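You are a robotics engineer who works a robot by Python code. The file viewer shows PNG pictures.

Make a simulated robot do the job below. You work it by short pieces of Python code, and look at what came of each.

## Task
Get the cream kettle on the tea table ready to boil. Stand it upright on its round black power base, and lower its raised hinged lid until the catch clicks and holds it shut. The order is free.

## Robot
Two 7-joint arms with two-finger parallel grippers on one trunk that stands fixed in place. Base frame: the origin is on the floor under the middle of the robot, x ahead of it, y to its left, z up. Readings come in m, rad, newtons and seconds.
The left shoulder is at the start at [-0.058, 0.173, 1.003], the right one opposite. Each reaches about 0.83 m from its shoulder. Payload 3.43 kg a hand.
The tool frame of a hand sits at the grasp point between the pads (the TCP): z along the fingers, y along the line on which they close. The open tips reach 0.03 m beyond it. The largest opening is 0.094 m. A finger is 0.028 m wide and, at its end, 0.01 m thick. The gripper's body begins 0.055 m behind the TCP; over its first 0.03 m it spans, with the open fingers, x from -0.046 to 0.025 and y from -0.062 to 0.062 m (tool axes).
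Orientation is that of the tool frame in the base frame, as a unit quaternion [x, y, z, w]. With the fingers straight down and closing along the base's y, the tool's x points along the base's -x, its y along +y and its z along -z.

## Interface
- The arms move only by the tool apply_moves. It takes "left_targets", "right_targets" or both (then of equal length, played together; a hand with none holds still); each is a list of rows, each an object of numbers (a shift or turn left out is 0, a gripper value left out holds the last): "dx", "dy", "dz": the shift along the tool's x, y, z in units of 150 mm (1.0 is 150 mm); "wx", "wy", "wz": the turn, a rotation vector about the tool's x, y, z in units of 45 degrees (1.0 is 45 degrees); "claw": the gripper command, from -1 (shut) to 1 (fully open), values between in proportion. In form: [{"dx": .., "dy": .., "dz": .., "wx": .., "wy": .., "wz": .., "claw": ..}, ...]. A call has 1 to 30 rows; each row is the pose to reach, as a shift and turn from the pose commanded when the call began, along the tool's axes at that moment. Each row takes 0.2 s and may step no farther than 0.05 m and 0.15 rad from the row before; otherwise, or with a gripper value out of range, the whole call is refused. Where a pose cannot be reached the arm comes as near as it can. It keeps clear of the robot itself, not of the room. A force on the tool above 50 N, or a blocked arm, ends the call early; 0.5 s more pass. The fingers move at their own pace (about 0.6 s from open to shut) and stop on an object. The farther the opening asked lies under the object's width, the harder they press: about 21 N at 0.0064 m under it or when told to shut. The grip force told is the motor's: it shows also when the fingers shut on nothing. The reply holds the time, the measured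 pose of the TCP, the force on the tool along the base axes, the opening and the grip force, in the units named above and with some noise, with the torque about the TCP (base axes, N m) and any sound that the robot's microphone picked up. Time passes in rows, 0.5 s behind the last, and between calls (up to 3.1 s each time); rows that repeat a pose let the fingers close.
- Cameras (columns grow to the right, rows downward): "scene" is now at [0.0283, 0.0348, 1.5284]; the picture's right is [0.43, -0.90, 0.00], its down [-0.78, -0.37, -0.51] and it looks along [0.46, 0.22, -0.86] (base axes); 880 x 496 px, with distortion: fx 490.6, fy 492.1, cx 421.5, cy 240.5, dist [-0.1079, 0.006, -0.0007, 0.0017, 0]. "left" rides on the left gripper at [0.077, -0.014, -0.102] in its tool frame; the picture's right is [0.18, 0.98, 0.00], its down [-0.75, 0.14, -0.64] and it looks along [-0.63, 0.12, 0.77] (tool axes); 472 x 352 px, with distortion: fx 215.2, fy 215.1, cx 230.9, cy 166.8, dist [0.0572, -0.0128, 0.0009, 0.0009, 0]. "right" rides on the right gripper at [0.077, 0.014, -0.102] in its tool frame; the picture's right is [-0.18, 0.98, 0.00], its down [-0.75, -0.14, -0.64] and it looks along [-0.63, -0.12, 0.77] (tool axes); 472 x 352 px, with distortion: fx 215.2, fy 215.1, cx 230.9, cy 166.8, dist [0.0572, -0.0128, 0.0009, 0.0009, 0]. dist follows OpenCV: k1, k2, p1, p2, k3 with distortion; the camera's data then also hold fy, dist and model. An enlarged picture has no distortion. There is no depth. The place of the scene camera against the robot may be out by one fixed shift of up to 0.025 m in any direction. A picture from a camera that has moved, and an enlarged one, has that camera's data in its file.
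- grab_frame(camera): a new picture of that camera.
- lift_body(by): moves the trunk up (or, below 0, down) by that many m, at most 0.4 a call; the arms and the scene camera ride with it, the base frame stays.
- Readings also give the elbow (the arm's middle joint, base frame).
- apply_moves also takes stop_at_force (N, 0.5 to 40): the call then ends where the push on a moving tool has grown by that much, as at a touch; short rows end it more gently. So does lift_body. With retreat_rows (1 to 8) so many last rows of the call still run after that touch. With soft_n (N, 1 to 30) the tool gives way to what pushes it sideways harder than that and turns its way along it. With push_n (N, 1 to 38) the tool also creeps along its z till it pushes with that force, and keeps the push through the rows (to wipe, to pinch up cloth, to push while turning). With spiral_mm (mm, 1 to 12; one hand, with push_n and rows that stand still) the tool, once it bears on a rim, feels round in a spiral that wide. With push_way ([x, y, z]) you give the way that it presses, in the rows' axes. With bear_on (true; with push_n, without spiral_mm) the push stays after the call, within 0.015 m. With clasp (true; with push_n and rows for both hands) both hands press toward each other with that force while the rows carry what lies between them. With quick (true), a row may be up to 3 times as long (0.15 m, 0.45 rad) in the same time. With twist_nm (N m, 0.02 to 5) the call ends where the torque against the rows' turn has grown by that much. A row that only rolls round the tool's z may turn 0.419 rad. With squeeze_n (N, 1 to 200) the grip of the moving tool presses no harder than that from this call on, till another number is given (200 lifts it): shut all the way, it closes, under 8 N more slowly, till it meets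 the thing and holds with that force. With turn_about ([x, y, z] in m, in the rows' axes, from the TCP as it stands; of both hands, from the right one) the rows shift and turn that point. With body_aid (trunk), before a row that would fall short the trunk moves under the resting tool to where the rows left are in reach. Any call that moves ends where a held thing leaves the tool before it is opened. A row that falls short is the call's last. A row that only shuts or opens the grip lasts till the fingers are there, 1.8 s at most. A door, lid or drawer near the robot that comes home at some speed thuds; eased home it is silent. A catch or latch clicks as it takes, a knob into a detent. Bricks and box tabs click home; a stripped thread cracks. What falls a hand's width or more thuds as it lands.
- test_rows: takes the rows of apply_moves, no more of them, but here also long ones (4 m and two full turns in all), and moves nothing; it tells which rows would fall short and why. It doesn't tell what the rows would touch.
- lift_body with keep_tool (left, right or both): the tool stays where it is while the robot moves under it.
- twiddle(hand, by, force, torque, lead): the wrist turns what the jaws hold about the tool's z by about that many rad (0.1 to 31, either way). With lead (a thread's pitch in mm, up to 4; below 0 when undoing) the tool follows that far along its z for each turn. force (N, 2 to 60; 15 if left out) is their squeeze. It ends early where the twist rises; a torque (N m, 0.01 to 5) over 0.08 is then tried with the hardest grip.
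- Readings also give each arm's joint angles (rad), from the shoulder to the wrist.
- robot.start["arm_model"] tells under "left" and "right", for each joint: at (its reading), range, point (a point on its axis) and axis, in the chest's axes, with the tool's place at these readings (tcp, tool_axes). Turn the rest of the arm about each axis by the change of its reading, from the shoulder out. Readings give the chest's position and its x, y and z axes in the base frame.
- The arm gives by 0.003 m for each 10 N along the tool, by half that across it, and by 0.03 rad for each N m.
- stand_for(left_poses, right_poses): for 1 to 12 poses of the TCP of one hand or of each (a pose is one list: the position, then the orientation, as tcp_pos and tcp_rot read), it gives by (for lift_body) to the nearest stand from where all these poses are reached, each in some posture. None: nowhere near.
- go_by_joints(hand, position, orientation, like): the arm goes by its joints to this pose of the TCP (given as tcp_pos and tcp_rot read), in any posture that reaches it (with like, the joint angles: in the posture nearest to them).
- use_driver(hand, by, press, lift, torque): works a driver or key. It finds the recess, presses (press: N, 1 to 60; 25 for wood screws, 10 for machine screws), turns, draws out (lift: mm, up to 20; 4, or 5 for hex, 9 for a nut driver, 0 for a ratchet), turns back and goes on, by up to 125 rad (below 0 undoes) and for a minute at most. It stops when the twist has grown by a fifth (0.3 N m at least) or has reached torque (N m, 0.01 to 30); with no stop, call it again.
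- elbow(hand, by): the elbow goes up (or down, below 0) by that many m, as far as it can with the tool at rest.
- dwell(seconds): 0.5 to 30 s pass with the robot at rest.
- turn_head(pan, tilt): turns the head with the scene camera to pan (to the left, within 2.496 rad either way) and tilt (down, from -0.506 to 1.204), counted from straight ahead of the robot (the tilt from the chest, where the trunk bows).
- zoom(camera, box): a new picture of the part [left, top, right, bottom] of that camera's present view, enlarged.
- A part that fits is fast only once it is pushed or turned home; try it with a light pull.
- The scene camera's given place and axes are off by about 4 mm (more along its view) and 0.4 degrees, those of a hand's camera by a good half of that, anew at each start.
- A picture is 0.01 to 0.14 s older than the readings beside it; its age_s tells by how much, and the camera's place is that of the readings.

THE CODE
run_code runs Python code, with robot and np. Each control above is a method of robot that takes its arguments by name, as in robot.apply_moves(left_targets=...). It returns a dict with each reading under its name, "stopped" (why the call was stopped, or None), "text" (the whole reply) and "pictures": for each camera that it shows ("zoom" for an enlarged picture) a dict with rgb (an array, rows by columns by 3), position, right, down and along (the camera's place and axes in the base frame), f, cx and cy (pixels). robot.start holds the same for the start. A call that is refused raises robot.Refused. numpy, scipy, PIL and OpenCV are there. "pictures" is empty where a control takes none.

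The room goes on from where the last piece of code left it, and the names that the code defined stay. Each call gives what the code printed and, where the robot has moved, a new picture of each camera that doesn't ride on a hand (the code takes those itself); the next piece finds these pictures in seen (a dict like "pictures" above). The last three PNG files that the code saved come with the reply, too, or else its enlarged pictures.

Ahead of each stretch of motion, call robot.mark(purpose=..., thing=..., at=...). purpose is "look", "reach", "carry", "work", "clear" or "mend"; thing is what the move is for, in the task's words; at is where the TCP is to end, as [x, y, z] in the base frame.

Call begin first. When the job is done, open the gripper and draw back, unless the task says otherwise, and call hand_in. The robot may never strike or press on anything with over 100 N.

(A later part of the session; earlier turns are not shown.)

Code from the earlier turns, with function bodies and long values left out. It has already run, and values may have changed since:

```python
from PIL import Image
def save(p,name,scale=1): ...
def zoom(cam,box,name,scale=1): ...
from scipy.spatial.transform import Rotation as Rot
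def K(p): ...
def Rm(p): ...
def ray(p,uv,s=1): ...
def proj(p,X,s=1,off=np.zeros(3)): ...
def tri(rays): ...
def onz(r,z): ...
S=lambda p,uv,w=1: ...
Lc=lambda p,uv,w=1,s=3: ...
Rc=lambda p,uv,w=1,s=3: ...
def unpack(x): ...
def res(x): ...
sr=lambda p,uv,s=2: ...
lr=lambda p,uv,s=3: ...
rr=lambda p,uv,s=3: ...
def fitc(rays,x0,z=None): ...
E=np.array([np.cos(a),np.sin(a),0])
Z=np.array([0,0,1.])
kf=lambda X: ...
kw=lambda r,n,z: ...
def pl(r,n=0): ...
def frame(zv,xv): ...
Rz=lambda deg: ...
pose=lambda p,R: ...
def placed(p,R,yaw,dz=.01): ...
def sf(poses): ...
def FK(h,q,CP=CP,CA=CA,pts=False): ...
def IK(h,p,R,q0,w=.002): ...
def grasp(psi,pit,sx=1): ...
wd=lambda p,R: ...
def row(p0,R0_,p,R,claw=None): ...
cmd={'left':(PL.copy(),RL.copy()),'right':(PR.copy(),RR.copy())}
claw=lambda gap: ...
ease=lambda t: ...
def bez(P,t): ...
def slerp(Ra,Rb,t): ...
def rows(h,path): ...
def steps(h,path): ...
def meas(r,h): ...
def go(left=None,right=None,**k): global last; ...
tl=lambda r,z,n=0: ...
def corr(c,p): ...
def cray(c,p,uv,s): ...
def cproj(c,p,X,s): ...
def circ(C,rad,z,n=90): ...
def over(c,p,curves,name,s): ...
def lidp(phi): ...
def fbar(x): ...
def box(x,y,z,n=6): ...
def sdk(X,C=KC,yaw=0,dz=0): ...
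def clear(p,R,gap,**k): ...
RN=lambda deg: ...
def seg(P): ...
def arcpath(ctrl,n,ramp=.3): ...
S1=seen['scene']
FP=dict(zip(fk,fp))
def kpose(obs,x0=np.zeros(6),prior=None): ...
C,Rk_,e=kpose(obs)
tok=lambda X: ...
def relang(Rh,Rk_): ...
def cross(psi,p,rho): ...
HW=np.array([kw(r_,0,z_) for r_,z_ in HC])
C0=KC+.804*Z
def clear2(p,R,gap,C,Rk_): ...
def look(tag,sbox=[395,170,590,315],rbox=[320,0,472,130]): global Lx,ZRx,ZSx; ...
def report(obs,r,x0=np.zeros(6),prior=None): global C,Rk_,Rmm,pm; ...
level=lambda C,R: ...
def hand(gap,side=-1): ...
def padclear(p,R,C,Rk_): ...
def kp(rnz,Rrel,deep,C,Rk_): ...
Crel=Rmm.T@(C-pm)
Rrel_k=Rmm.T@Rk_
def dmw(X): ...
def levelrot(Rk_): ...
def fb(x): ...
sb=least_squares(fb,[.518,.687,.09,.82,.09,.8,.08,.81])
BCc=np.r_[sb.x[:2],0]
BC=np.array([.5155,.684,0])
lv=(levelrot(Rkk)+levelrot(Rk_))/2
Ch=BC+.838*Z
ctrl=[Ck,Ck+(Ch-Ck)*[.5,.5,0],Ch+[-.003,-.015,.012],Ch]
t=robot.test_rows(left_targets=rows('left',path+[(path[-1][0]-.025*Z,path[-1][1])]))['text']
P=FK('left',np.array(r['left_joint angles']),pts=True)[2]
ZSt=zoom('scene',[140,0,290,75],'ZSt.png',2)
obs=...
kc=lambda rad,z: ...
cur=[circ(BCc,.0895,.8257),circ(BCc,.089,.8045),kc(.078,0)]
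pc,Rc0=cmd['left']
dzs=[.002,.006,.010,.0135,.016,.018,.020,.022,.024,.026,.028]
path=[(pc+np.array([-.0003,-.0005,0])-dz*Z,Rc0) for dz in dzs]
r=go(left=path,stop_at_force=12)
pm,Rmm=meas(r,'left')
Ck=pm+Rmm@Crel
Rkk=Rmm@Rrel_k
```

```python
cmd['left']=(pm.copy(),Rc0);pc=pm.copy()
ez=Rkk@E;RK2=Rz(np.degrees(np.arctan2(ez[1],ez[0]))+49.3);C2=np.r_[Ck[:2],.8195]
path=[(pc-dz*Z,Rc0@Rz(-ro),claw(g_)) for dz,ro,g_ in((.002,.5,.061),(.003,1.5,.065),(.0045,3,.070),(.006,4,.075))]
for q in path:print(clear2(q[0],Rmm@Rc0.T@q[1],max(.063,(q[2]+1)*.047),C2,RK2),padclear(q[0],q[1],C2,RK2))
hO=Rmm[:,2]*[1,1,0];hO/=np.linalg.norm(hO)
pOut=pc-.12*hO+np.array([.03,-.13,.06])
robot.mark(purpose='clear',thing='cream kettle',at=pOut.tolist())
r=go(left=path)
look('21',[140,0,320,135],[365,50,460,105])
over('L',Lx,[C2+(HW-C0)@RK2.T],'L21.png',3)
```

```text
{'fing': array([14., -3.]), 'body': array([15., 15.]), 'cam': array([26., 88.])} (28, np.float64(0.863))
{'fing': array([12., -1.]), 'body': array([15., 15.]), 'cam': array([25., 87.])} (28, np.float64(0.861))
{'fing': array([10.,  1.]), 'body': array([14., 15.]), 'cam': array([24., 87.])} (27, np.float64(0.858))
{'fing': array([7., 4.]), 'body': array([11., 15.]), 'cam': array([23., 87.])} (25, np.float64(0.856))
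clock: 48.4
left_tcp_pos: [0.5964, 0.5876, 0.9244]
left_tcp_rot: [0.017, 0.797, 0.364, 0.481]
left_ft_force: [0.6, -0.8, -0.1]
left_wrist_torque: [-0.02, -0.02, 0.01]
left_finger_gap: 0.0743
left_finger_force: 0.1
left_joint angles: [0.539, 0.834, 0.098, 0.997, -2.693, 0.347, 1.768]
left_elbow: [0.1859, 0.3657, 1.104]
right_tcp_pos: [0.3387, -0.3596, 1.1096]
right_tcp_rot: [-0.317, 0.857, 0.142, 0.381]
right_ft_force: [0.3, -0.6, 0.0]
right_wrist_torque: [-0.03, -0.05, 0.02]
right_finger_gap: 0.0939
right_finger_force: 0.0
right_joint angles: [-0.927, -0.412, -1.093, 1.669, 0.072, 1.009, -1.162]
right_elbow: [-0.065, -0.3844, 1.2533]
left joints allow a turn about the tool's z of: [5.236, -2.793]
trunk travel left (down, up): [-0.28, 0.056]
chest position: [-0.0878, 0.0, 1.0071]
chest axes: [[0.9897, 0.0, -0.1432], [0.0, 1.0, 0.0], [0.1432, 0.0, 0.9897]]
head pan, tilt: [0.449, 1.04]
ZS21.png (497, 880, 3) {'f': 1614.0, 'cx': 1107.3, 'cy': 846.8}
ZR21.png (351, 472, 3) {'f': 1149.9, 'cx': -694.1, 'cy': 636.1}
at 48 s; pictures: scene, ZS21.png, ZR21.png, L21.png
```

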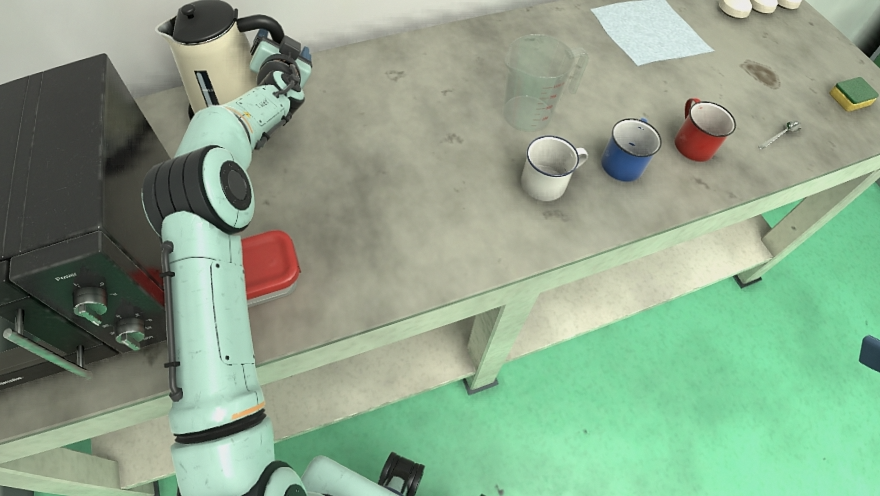

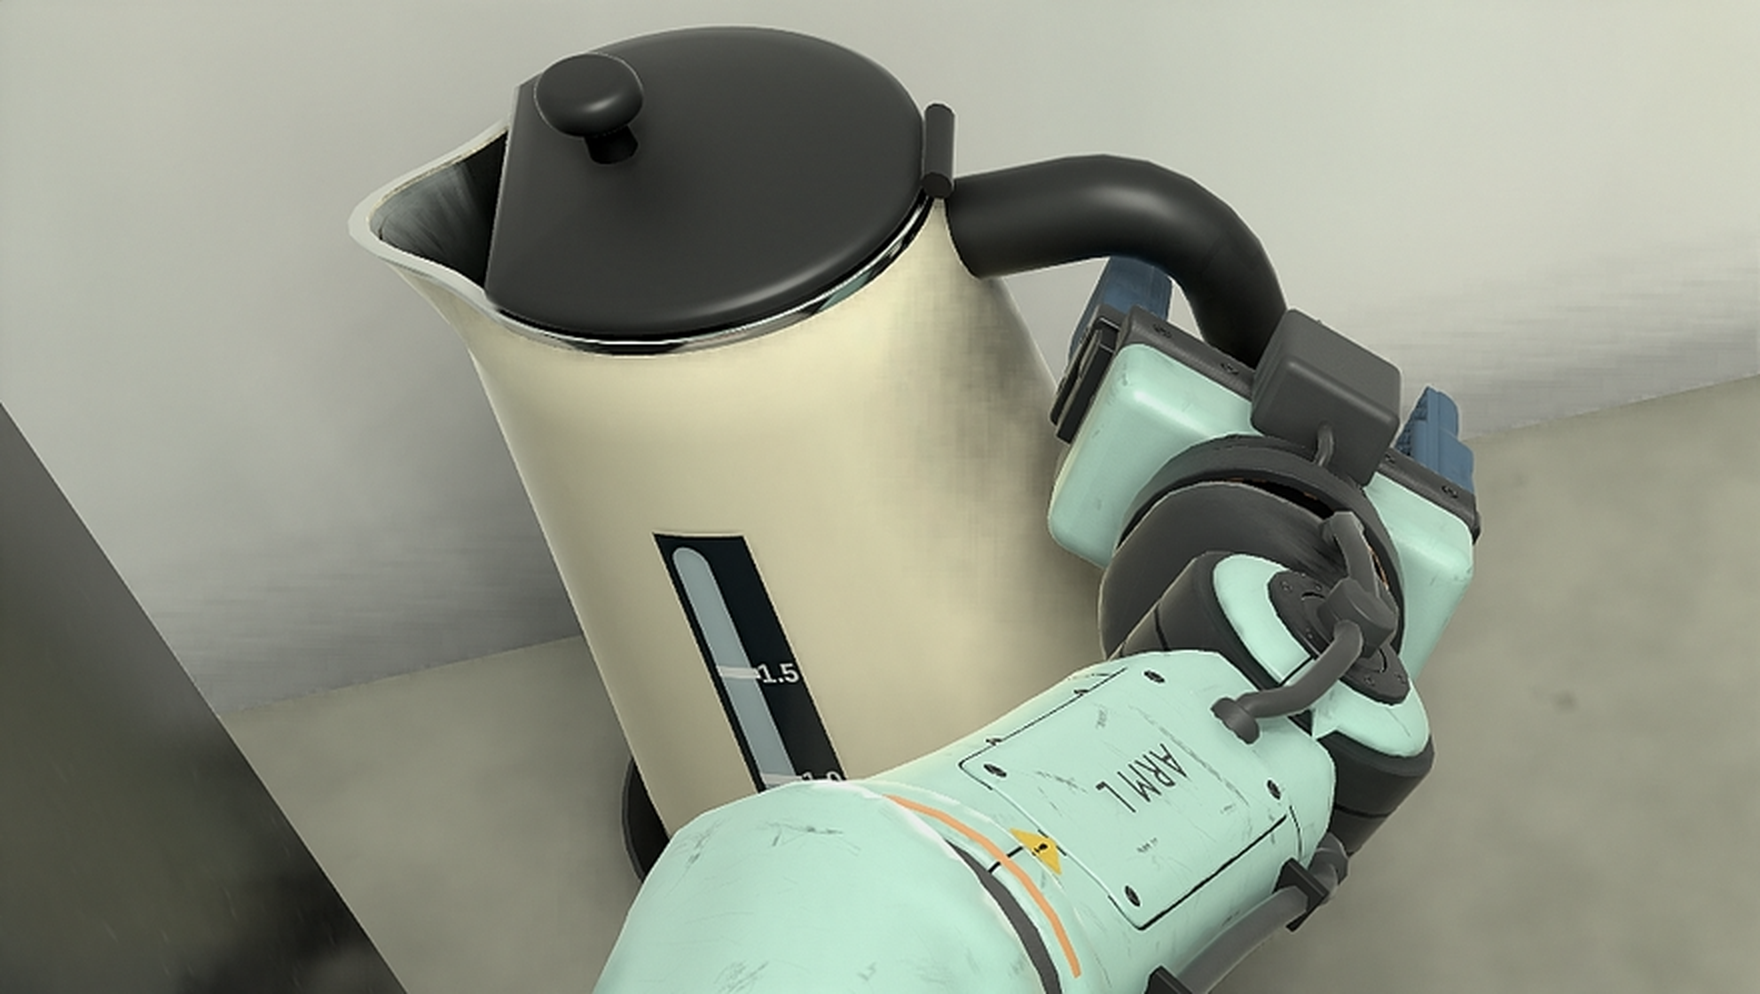

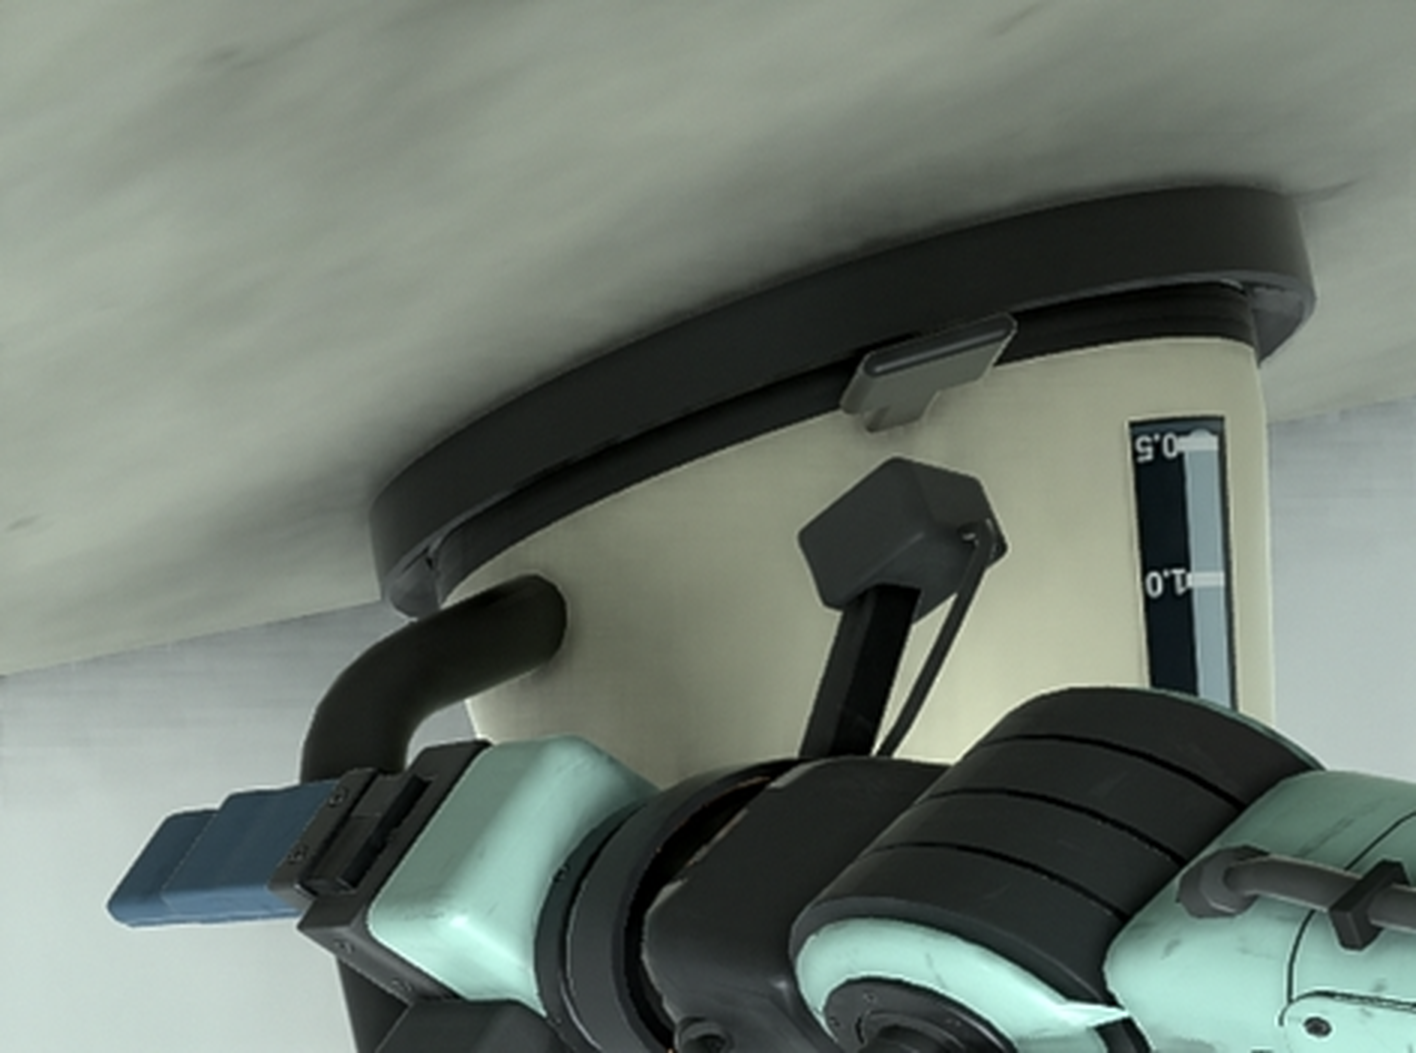

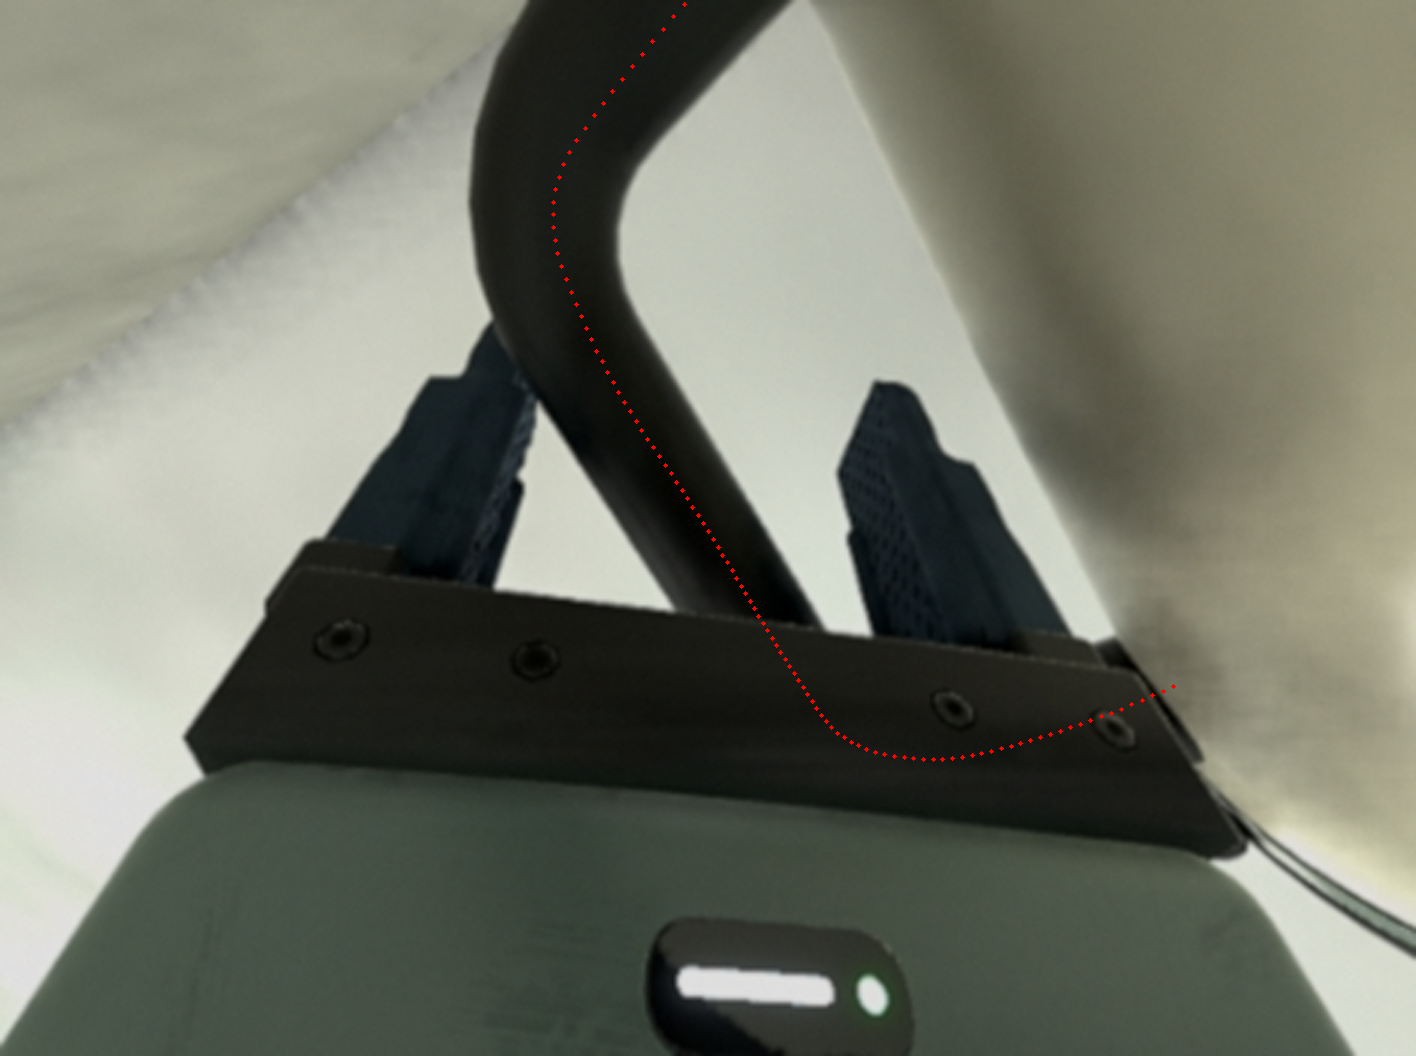

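```python
pm,Rmm=meas(r,'left');cmd['left']=(pm.copy(),Rmm.copy())
zb=Rmm[:,2]
pOut=np.array([.51,.38,1.02])
ctrl=[pm,pm-.05*zb,pm-.10*zb,pm-.13*zb,pm-.14*zb+[.01,-.04,.02],pOut]
path=[];ql=np.array(r['left_joint angles']);ok=True
for p,f in arcpath(ctrl,14,.48):
    g_=.075+.019*np.clip((f-.4)/.3,0,1);path.append((p,Rmm,claw(g_)))
    ql,e=IK('left',p,Rmm,ql);P=FK('left',ql,pts=True)[2];c_=clear2(p,Rmm,g_,C2,RK2)
    print(p,c_,padclear(p,Rmm,C2,RK2)[0],ql.round(2),round(dmw(seg(P)),3))
    ok&=min(v.min() for v in c_.values())>=2 and dmw(seg(P))>.11
t=robot.test_rows(left_targets=rows('left',path))['text'];print(t,ok,steps('left',path))
if ok and 'every' in t:
    robot.mark(purpose='clear',thing='cream kettle',at=pOut.tolist())
    r=go(left=path)
    ZSe=zoom('scene',[140,0,320,155],'ZSe.png',2)
    ZSf=zoom('scene',[170,70,320,155],'ZSf.png',2)
    ZRe=zoom('right',[350,40,472,140],'ZRe.png',3)
```

```text
[0.5942 0.586  0.9252] {'fing': array([6., 5.]), 'body': array([12., 19.]), 'cam': array([23., 90.])} 26 [ 0.55  0.82  0.11  1.03 -2.71  0.37  1.78] 0.13
[0.5878 0.5814 0.9274] {'fing': array([6., 5.]), 'body': array([17., 27.]), 'cam': array([28., 98.])} 32 [ 0.56  0.79  0.13  1.1  -2.74  0.4   1.8 ] 0.129
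[0.5771 0.5736 0.9311] {'fing': array([6., 5.]), 'body': array([26., 40.]), 'cam': array([ 37., 112.])} 40 [ 0.57  0.74  0.14  1.19 -2.76  0.44  1.82] 0.13
[0.5623 0.5627 0.9364] {'fing': array([8., 6.]), 'body': array([40., 58.]), 'cam': array([ 51., 131.])} 55 [ 0.58  0.67  0.16  1.31 -2.79  0.5   1.85] 0.134
[0.5439 0.5481 0.9434] {'fing': array([16., 12.]), 'body': array([61., 83.]), 'cam': array([ 72., 155.])} 74 [ 0.59  0.6   0.18  1.45 -2.81  0.56  1.87] 0.142
[0.5237 0.5282 0.953 ] {'fing': array([32., 32.]), 'body': array([ 88., 112.]), 'cam': array([101., 182.])} 101 [ 0.59  0.51  0.19  1.6  -2.8   0.62  1.89] 0.152
[0.508  0.5    0.9665] {'fing': array([60., 60.]), 'body': array([121., 144.]), 'cam': array([134., 209.])} 121 [ 0.56  0.43  0.19  1.73 -2.76  0.69  1.88] 0.166
[0.5026 0.4687 0.981 ] {'fing': array([91., 86.]), 'body': array([151., 170.]), 'cam': array([166., 229.])} 148 [ 0.5   0.38  0.2   1.81 -2.67  0.74  1.82] 0.183
[0.503  0.4415 0.9933] {'fing': array([118., 106.]), 'body': array([175., 190.]), 'cam': array([192., 245.])} 170 [ 0.45  0.35  0.22  1.85 -2.59  0.77  1.76] 0.197
[0.5049 0.4193 1.0031] {'fing': array([141., 124.]), 'body': array([196., 205.]), 'cam': array([214., 258.])} 190 [ 0.4   0.33  0.23  1.87 -2.52  0.81  1.71] 0.209
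[0.507  0.402  1.0106] {'fing': array([158., 138.]), 'body': array([212., 217.]), 'cam': array([231., 268.])} 205 [ 0.37  0.32  0.25  1.88 -2.46  0.83  1.67] 0.213
[0.5086 0.3897 1.0159] {'fing': array([170., 149.]), 'body': array([224., 226.]), 'cam': array([243., 276.])} 217 [ 0.34  0.32  0.25  1.88 -2.43  0.85  1.64] 0.217
[0.5097 0.3824 1.019 ] {'fing': array([178., 155.]), 'body': array([231., 232.]), 'cam': array([250., 280.])} 224 [ 0.32  0.32  0.26  1.88 -2.4   0.87  1.62] 0.218
[0.51 0.38 1.02] {'fing': array([180., 157.]), 'body': array([233., 234.]), 'cam': array([252., 282.])} 226 [ 0.32  0.31  0.26  1.88 -2.4   0.87  1.62] 0.219
every row is in reach True (np.float64(0.03499709144225034), 0.0)
clock: 51.6
left_tcp_pos: [0.5094, 0.3808, 1.019]
left_tcp_rot: [0.018, 0.796, 0.366, 0.481]
left_ft_force: [-0.4, -0.1, 0.4]
left_wrist_torque: [0.03, 0.01, -0.02]
left_finger_gap: 0.0938
left_finger_force: 0.1
left_joint angles: [0.33, 0.319, 0.271, 1.876, -2.402, 0.873, 1.613]
left_elbow: [0.1095, 0.3061, 1.2447]
right_tcp_pos: [0.3387, -0.3596, 1.1097]
right_tcp_rot: [-0.317, 0.857, 0.142, 0.381]
right_ft_force: [-0.9, -0.3, -0.8]
right_wrist_torque: [-0.01, -0.01, 0.03]
right_finger_gap: 0.0939
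right_finger_force: 0.0
right_joint angles: [-0.927, -0.412, -1.093, 1.669, 0.072, 1.009, -1.162]
right_elbow: [-0.065, -0.3844, 1.2533]
left joints allow a turn about the tool's z of: [5.76, -2.443]
trunk travel left (down, up): [-0.28, 0.056]
chest position: [-0.0878, 0.0, 1.0071]
chest axes: [[0.9897, 0.0, -0.1432], [0.0, 1.0, 0.0], [0.1432, 0.0, 0.9897]]
head pan, tilt: [0.449, 1.04]
ZSe.png (497, 880, 3) {'f': 1423.2, 'cx': 1028.2, 'cy': 746.7}
ZSf.png (497, 880, 3) {'f': 2653.2, 'cx': 1430.5, 'cy': 962.2}
ZRe.png (351, 472, 3) {'f': 774.6, 'cx': -384.5, 'cy': 443.4}
at 52 s; pictures: scene, ZSe.png, ZSf.png, ZRe.png
```

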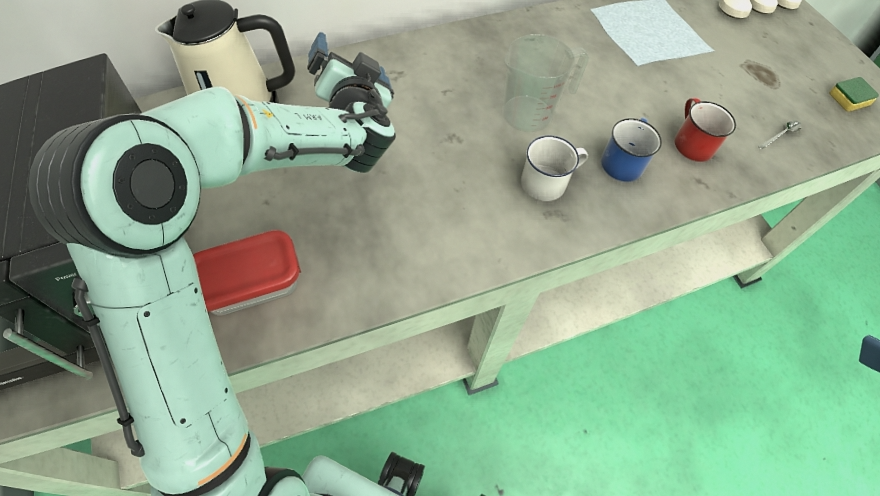

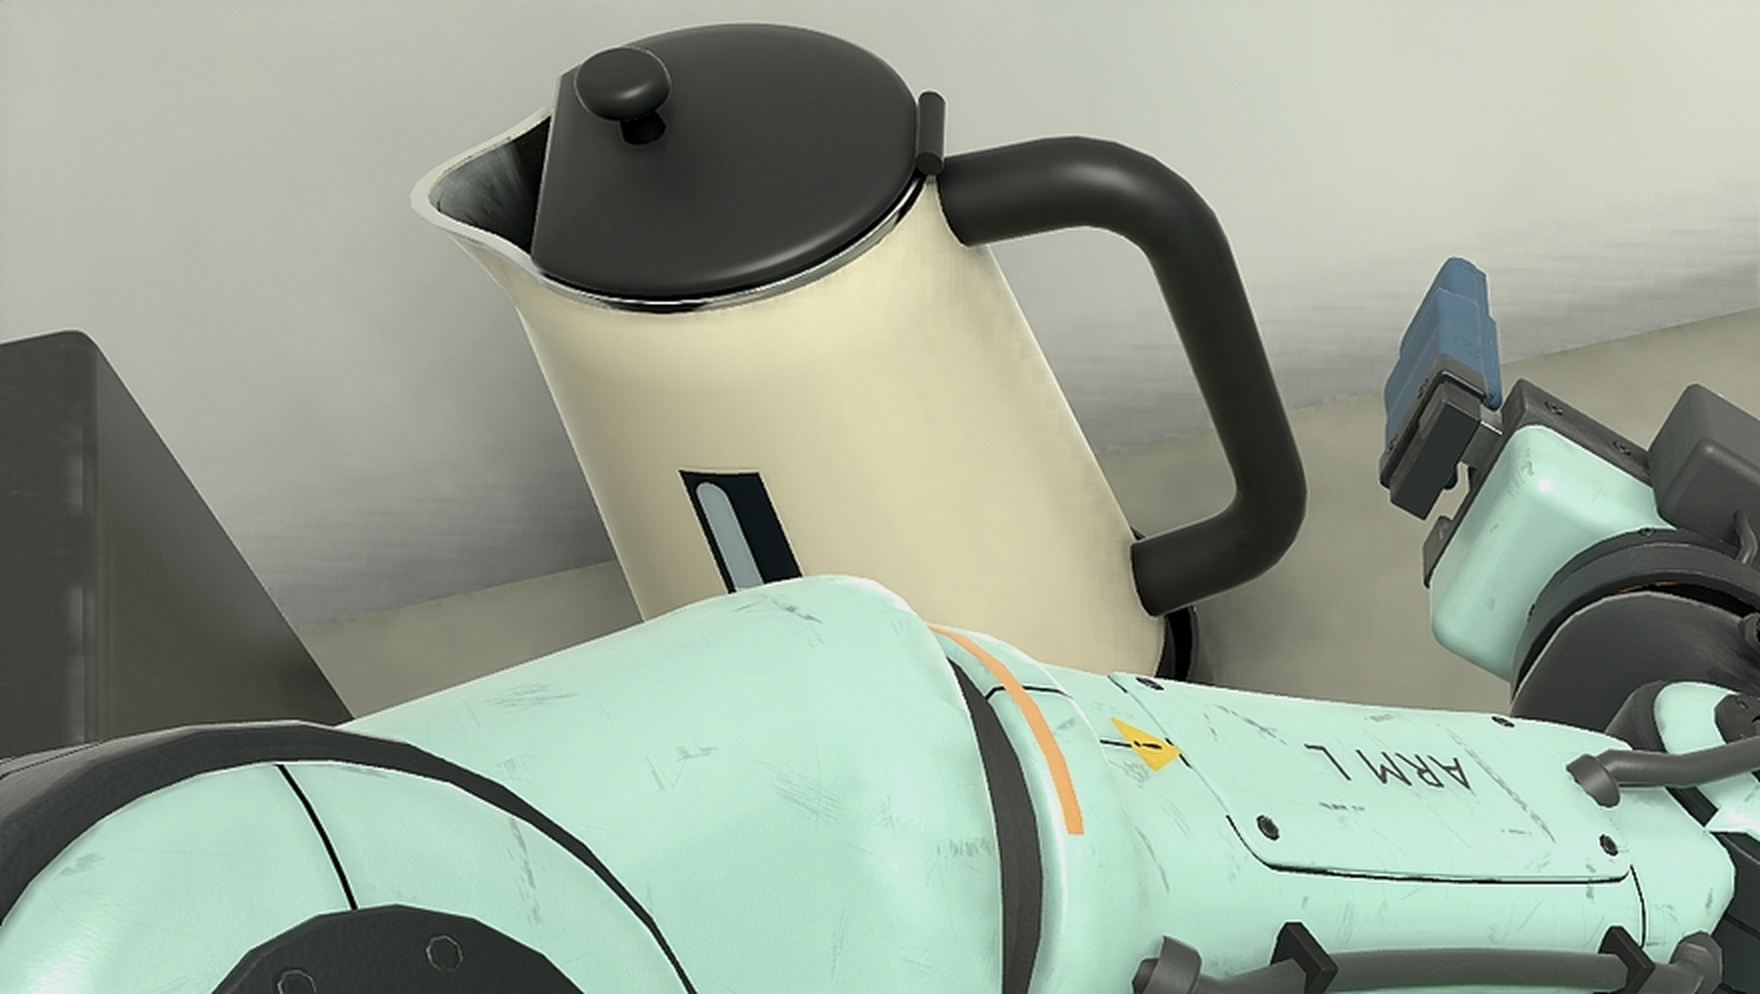

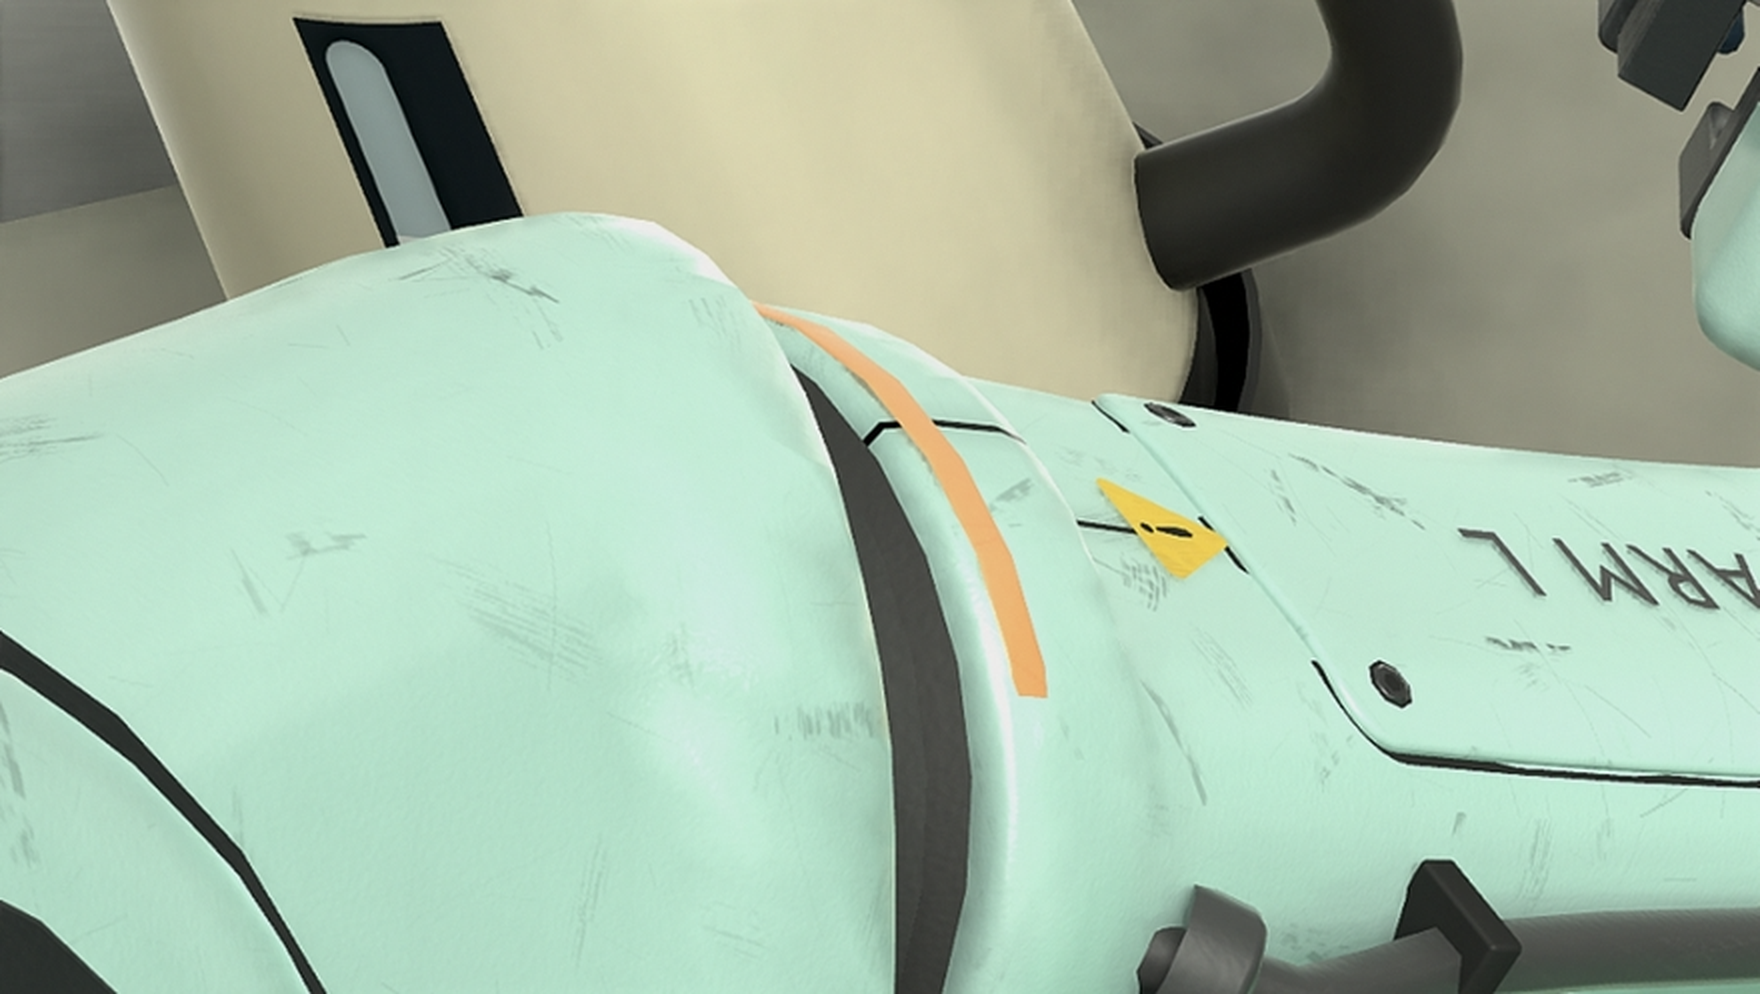

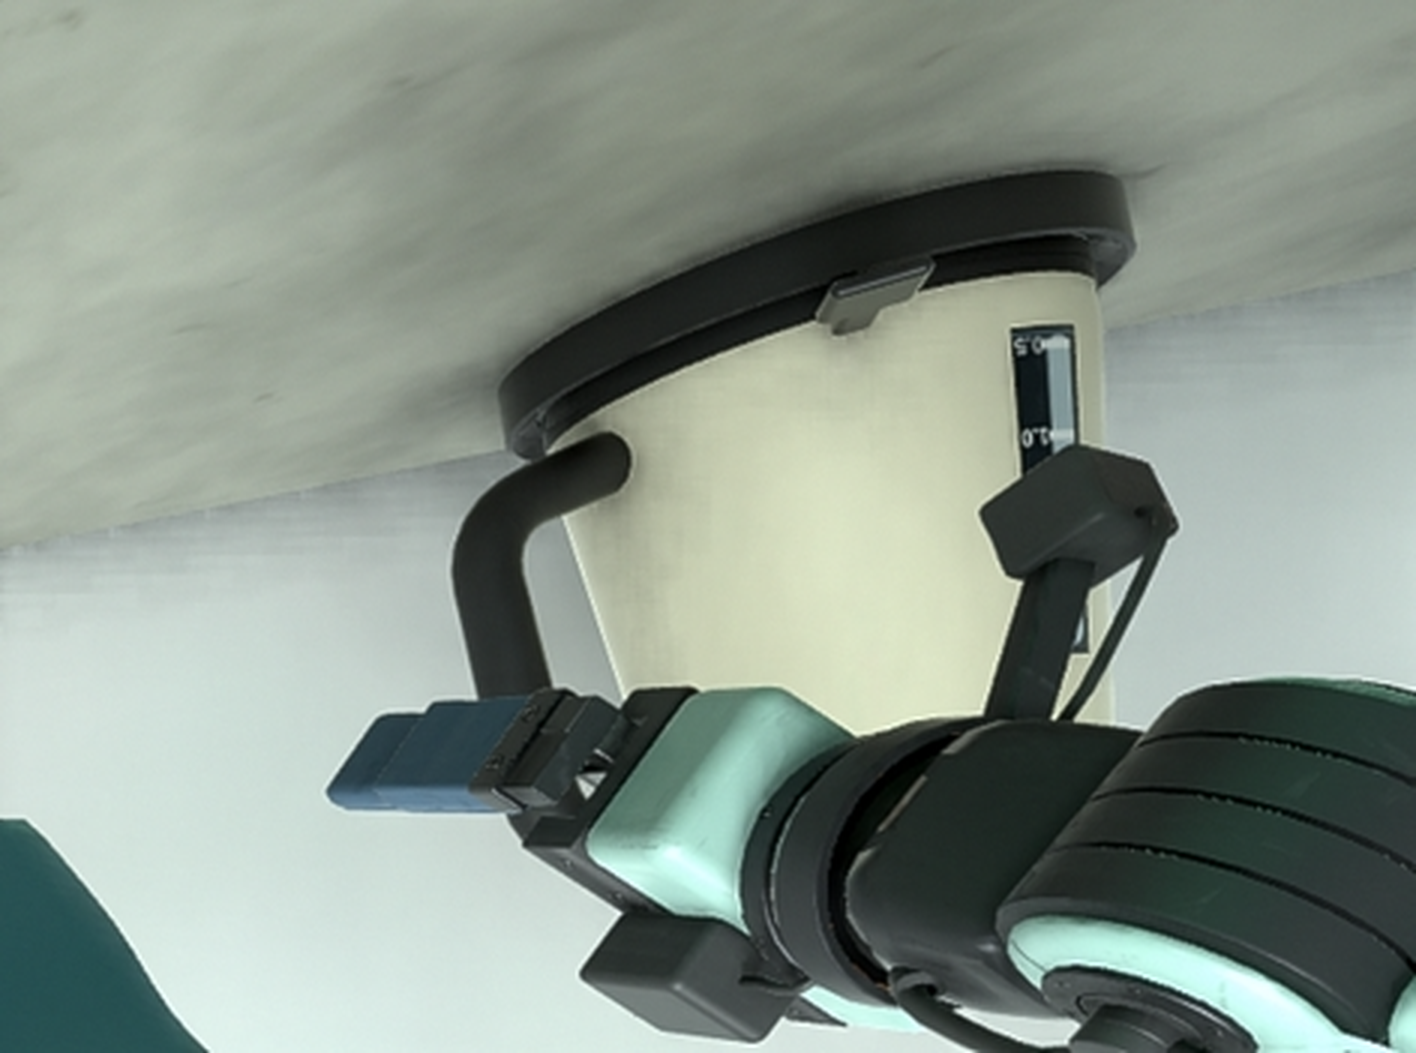

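```python
obs=[(k,sr(ZSe,u)) for k,u in dict(lidfar=(561,77),lidnear=(533,264),hinge=(930,163),knob=(622,84),wTL=(679,470),wTR=(761,473)).items()]+[(k,rr(ZRe,u)) for k,u in dict(wBR=(1010,327),wBL=(1075,323),wTL=(1088,651)).items()]
report(obs,r,np.r_[C2-C0,Rot.from_matrix(RK2).as_rotvec()])
print('off centre',(C-BCc)[:2])
Le=robot.grab_frame(camera='left')['pictures']['left'];save(Le,'Le.png',2)
ZRf=robot.zoom(camera='right',box=[385,55,455,100])['pictures']['zoom']
over('R',ZRf,[np.array([C+Rk_@(FP[k]-C0) for k in('pad','st1','st2')])],'ZRf.png',3)
Se=robot.grab_frame(camera='scene')['pictures']['scene']
Image.fromarray(((Se['rgb'].astype(float)+S1['rgb'])/2).astype(np.uint8)).resize((1760,992)).save('blend.png')
```

```text
foot centre [0.5137 0.6767 0.8225] res 1.0 yaw -5.7 lean E,N [-0.0769 -0.3917]
lowest [0.4428 0.6442 0.822 ]
tcp in kettle [ 0.2402 -0.1719  1.0013] rel [89.0039 15.9846 38.6503]
load line -0.07577586701219337 0.022539254170233423 com(z=.07) -0.24002385894939907 0.17274816555112554 low -0.2539600743459824 0.09650087034854639
 rib -1 z_tool 0.1776 dist 0.0906 handle pt [0.1206 0.9636]
 rib 1 z_tool 0.1957 dist 0.143 handle pt [0.125  0.8977]
off centre [-0.0007 -0.0054]
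at 52 s; pictures: Le.png, ZRf.png, blend.png
```

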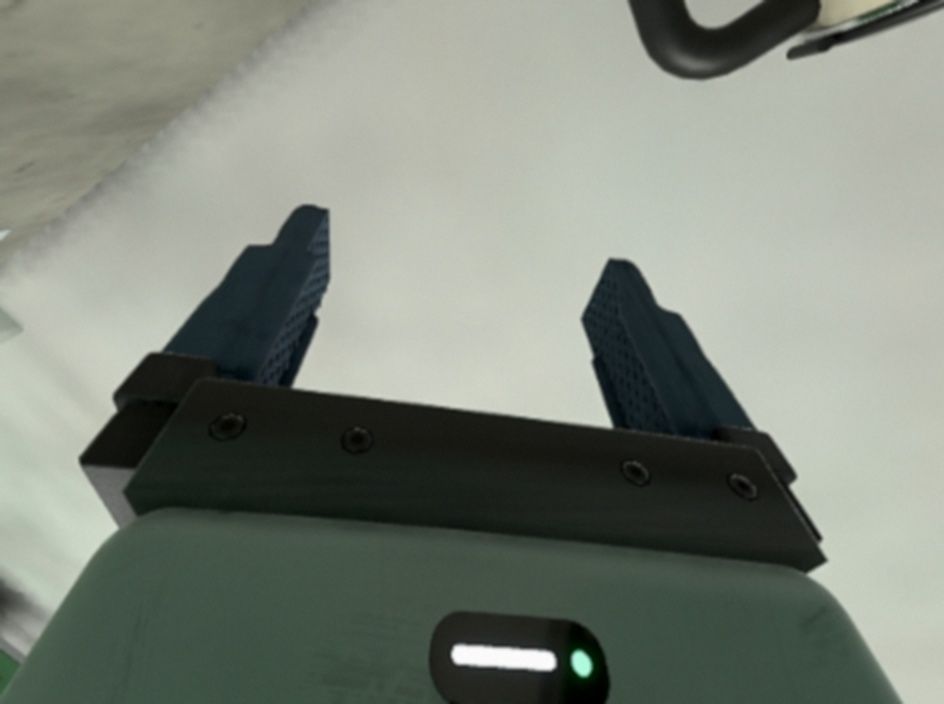

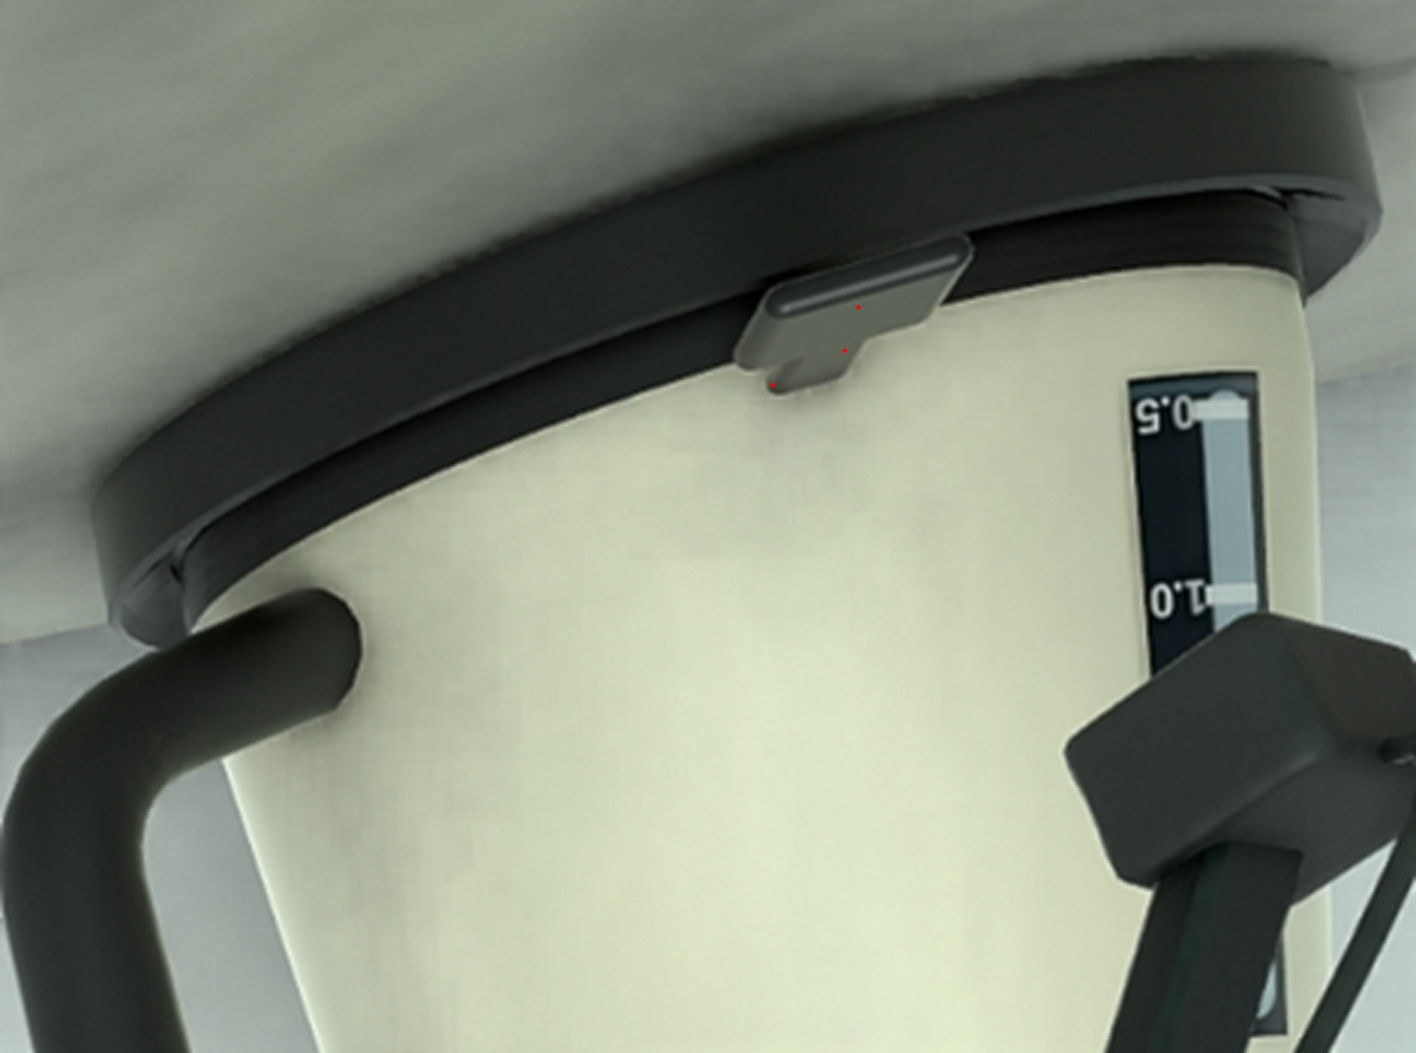

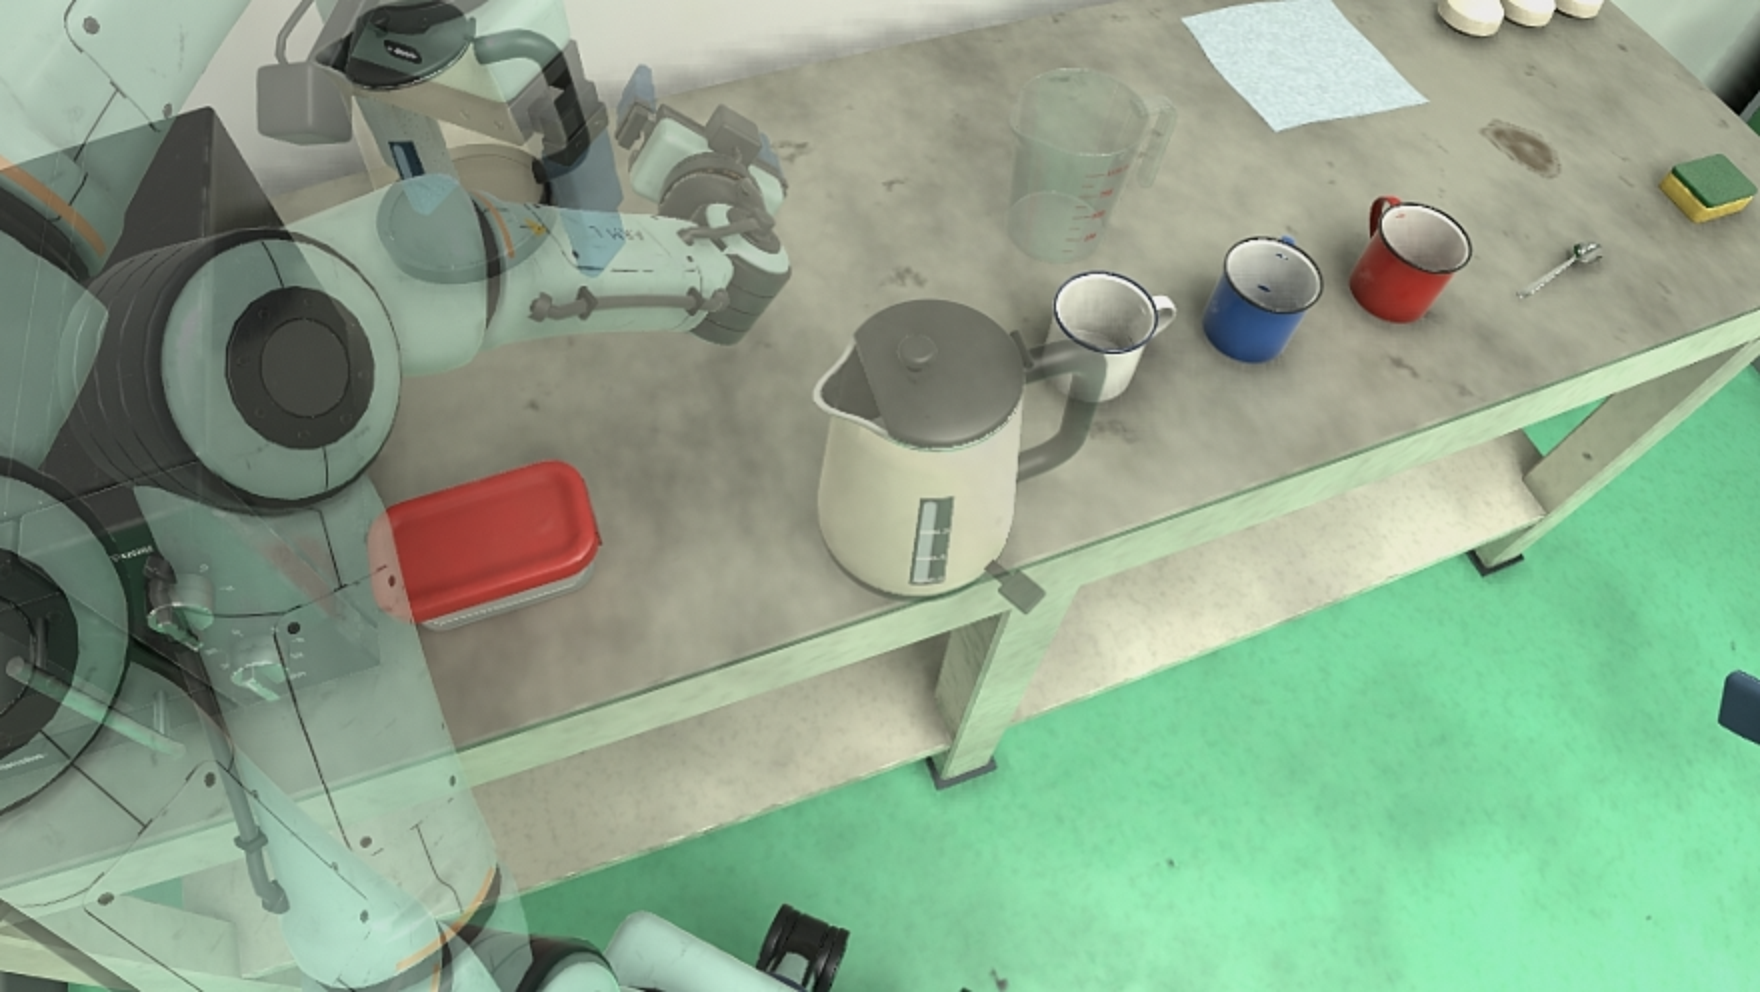

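```python
ZLe=robot.zoom(camera='left',box=[300,0,472,70])['pictures']['zoom']
def model(Cx,Rx): return np.vstack([Cx+(HW-C0)@Rx.T,Cx+Rx@(FP['hinge']-C0)])
Cc=np.r_[BCc[:2],.8195];Rc_=Rz(-5.7)
over('L',ZLe,[model(C,Rk_),model(Cc,Rc_)],'a.png',3)
for k,(o,d) in obs:
    X=Cc+Rc_@(FP[k]-C0);print(k,((o+d*((X-o)@d))-X)*1000)
ZB=dict(ZRf);ZB['rgb']=(255*np.clip(ZRf['rgb']/140,0,1)**.8).astype(np.uint8)
over('R',ZB,[circ(BCc,.0895,.8257),circ(Cc,.078,.8195)],'b.png',3)
ZB=dict(ZSf);ZB['rgb']=(255*np.clip(ZSf['rgb']/140,0,1)**.8).astype(np.uint8)
over('S',ZB,[circ(BCc,.0895,.8257),circ(Cc,.078,.8195)],'c.png',2)
```

```text
lidfar [ 1.1116 -1.3943 -0.8786]
lidnear [ 0.5337 -0.5788 -0.3078]
hinge [ 1.9068 -2.756  -1.3174]
knob [ 0.8253 -0.8408 -0.3335]
wTL [ 1.0827 -1.1578 -0.4987]
wTR [ 1.4014 -2.1768 -1.324 ]
wBR [0.8589 0.2744 1.773 ]
wBL [0.1306 0.2542 1.1311]
wTL [0.523  0.2148 2.1787]
at 52 s; pictures: a.png, b.png, c.png
```

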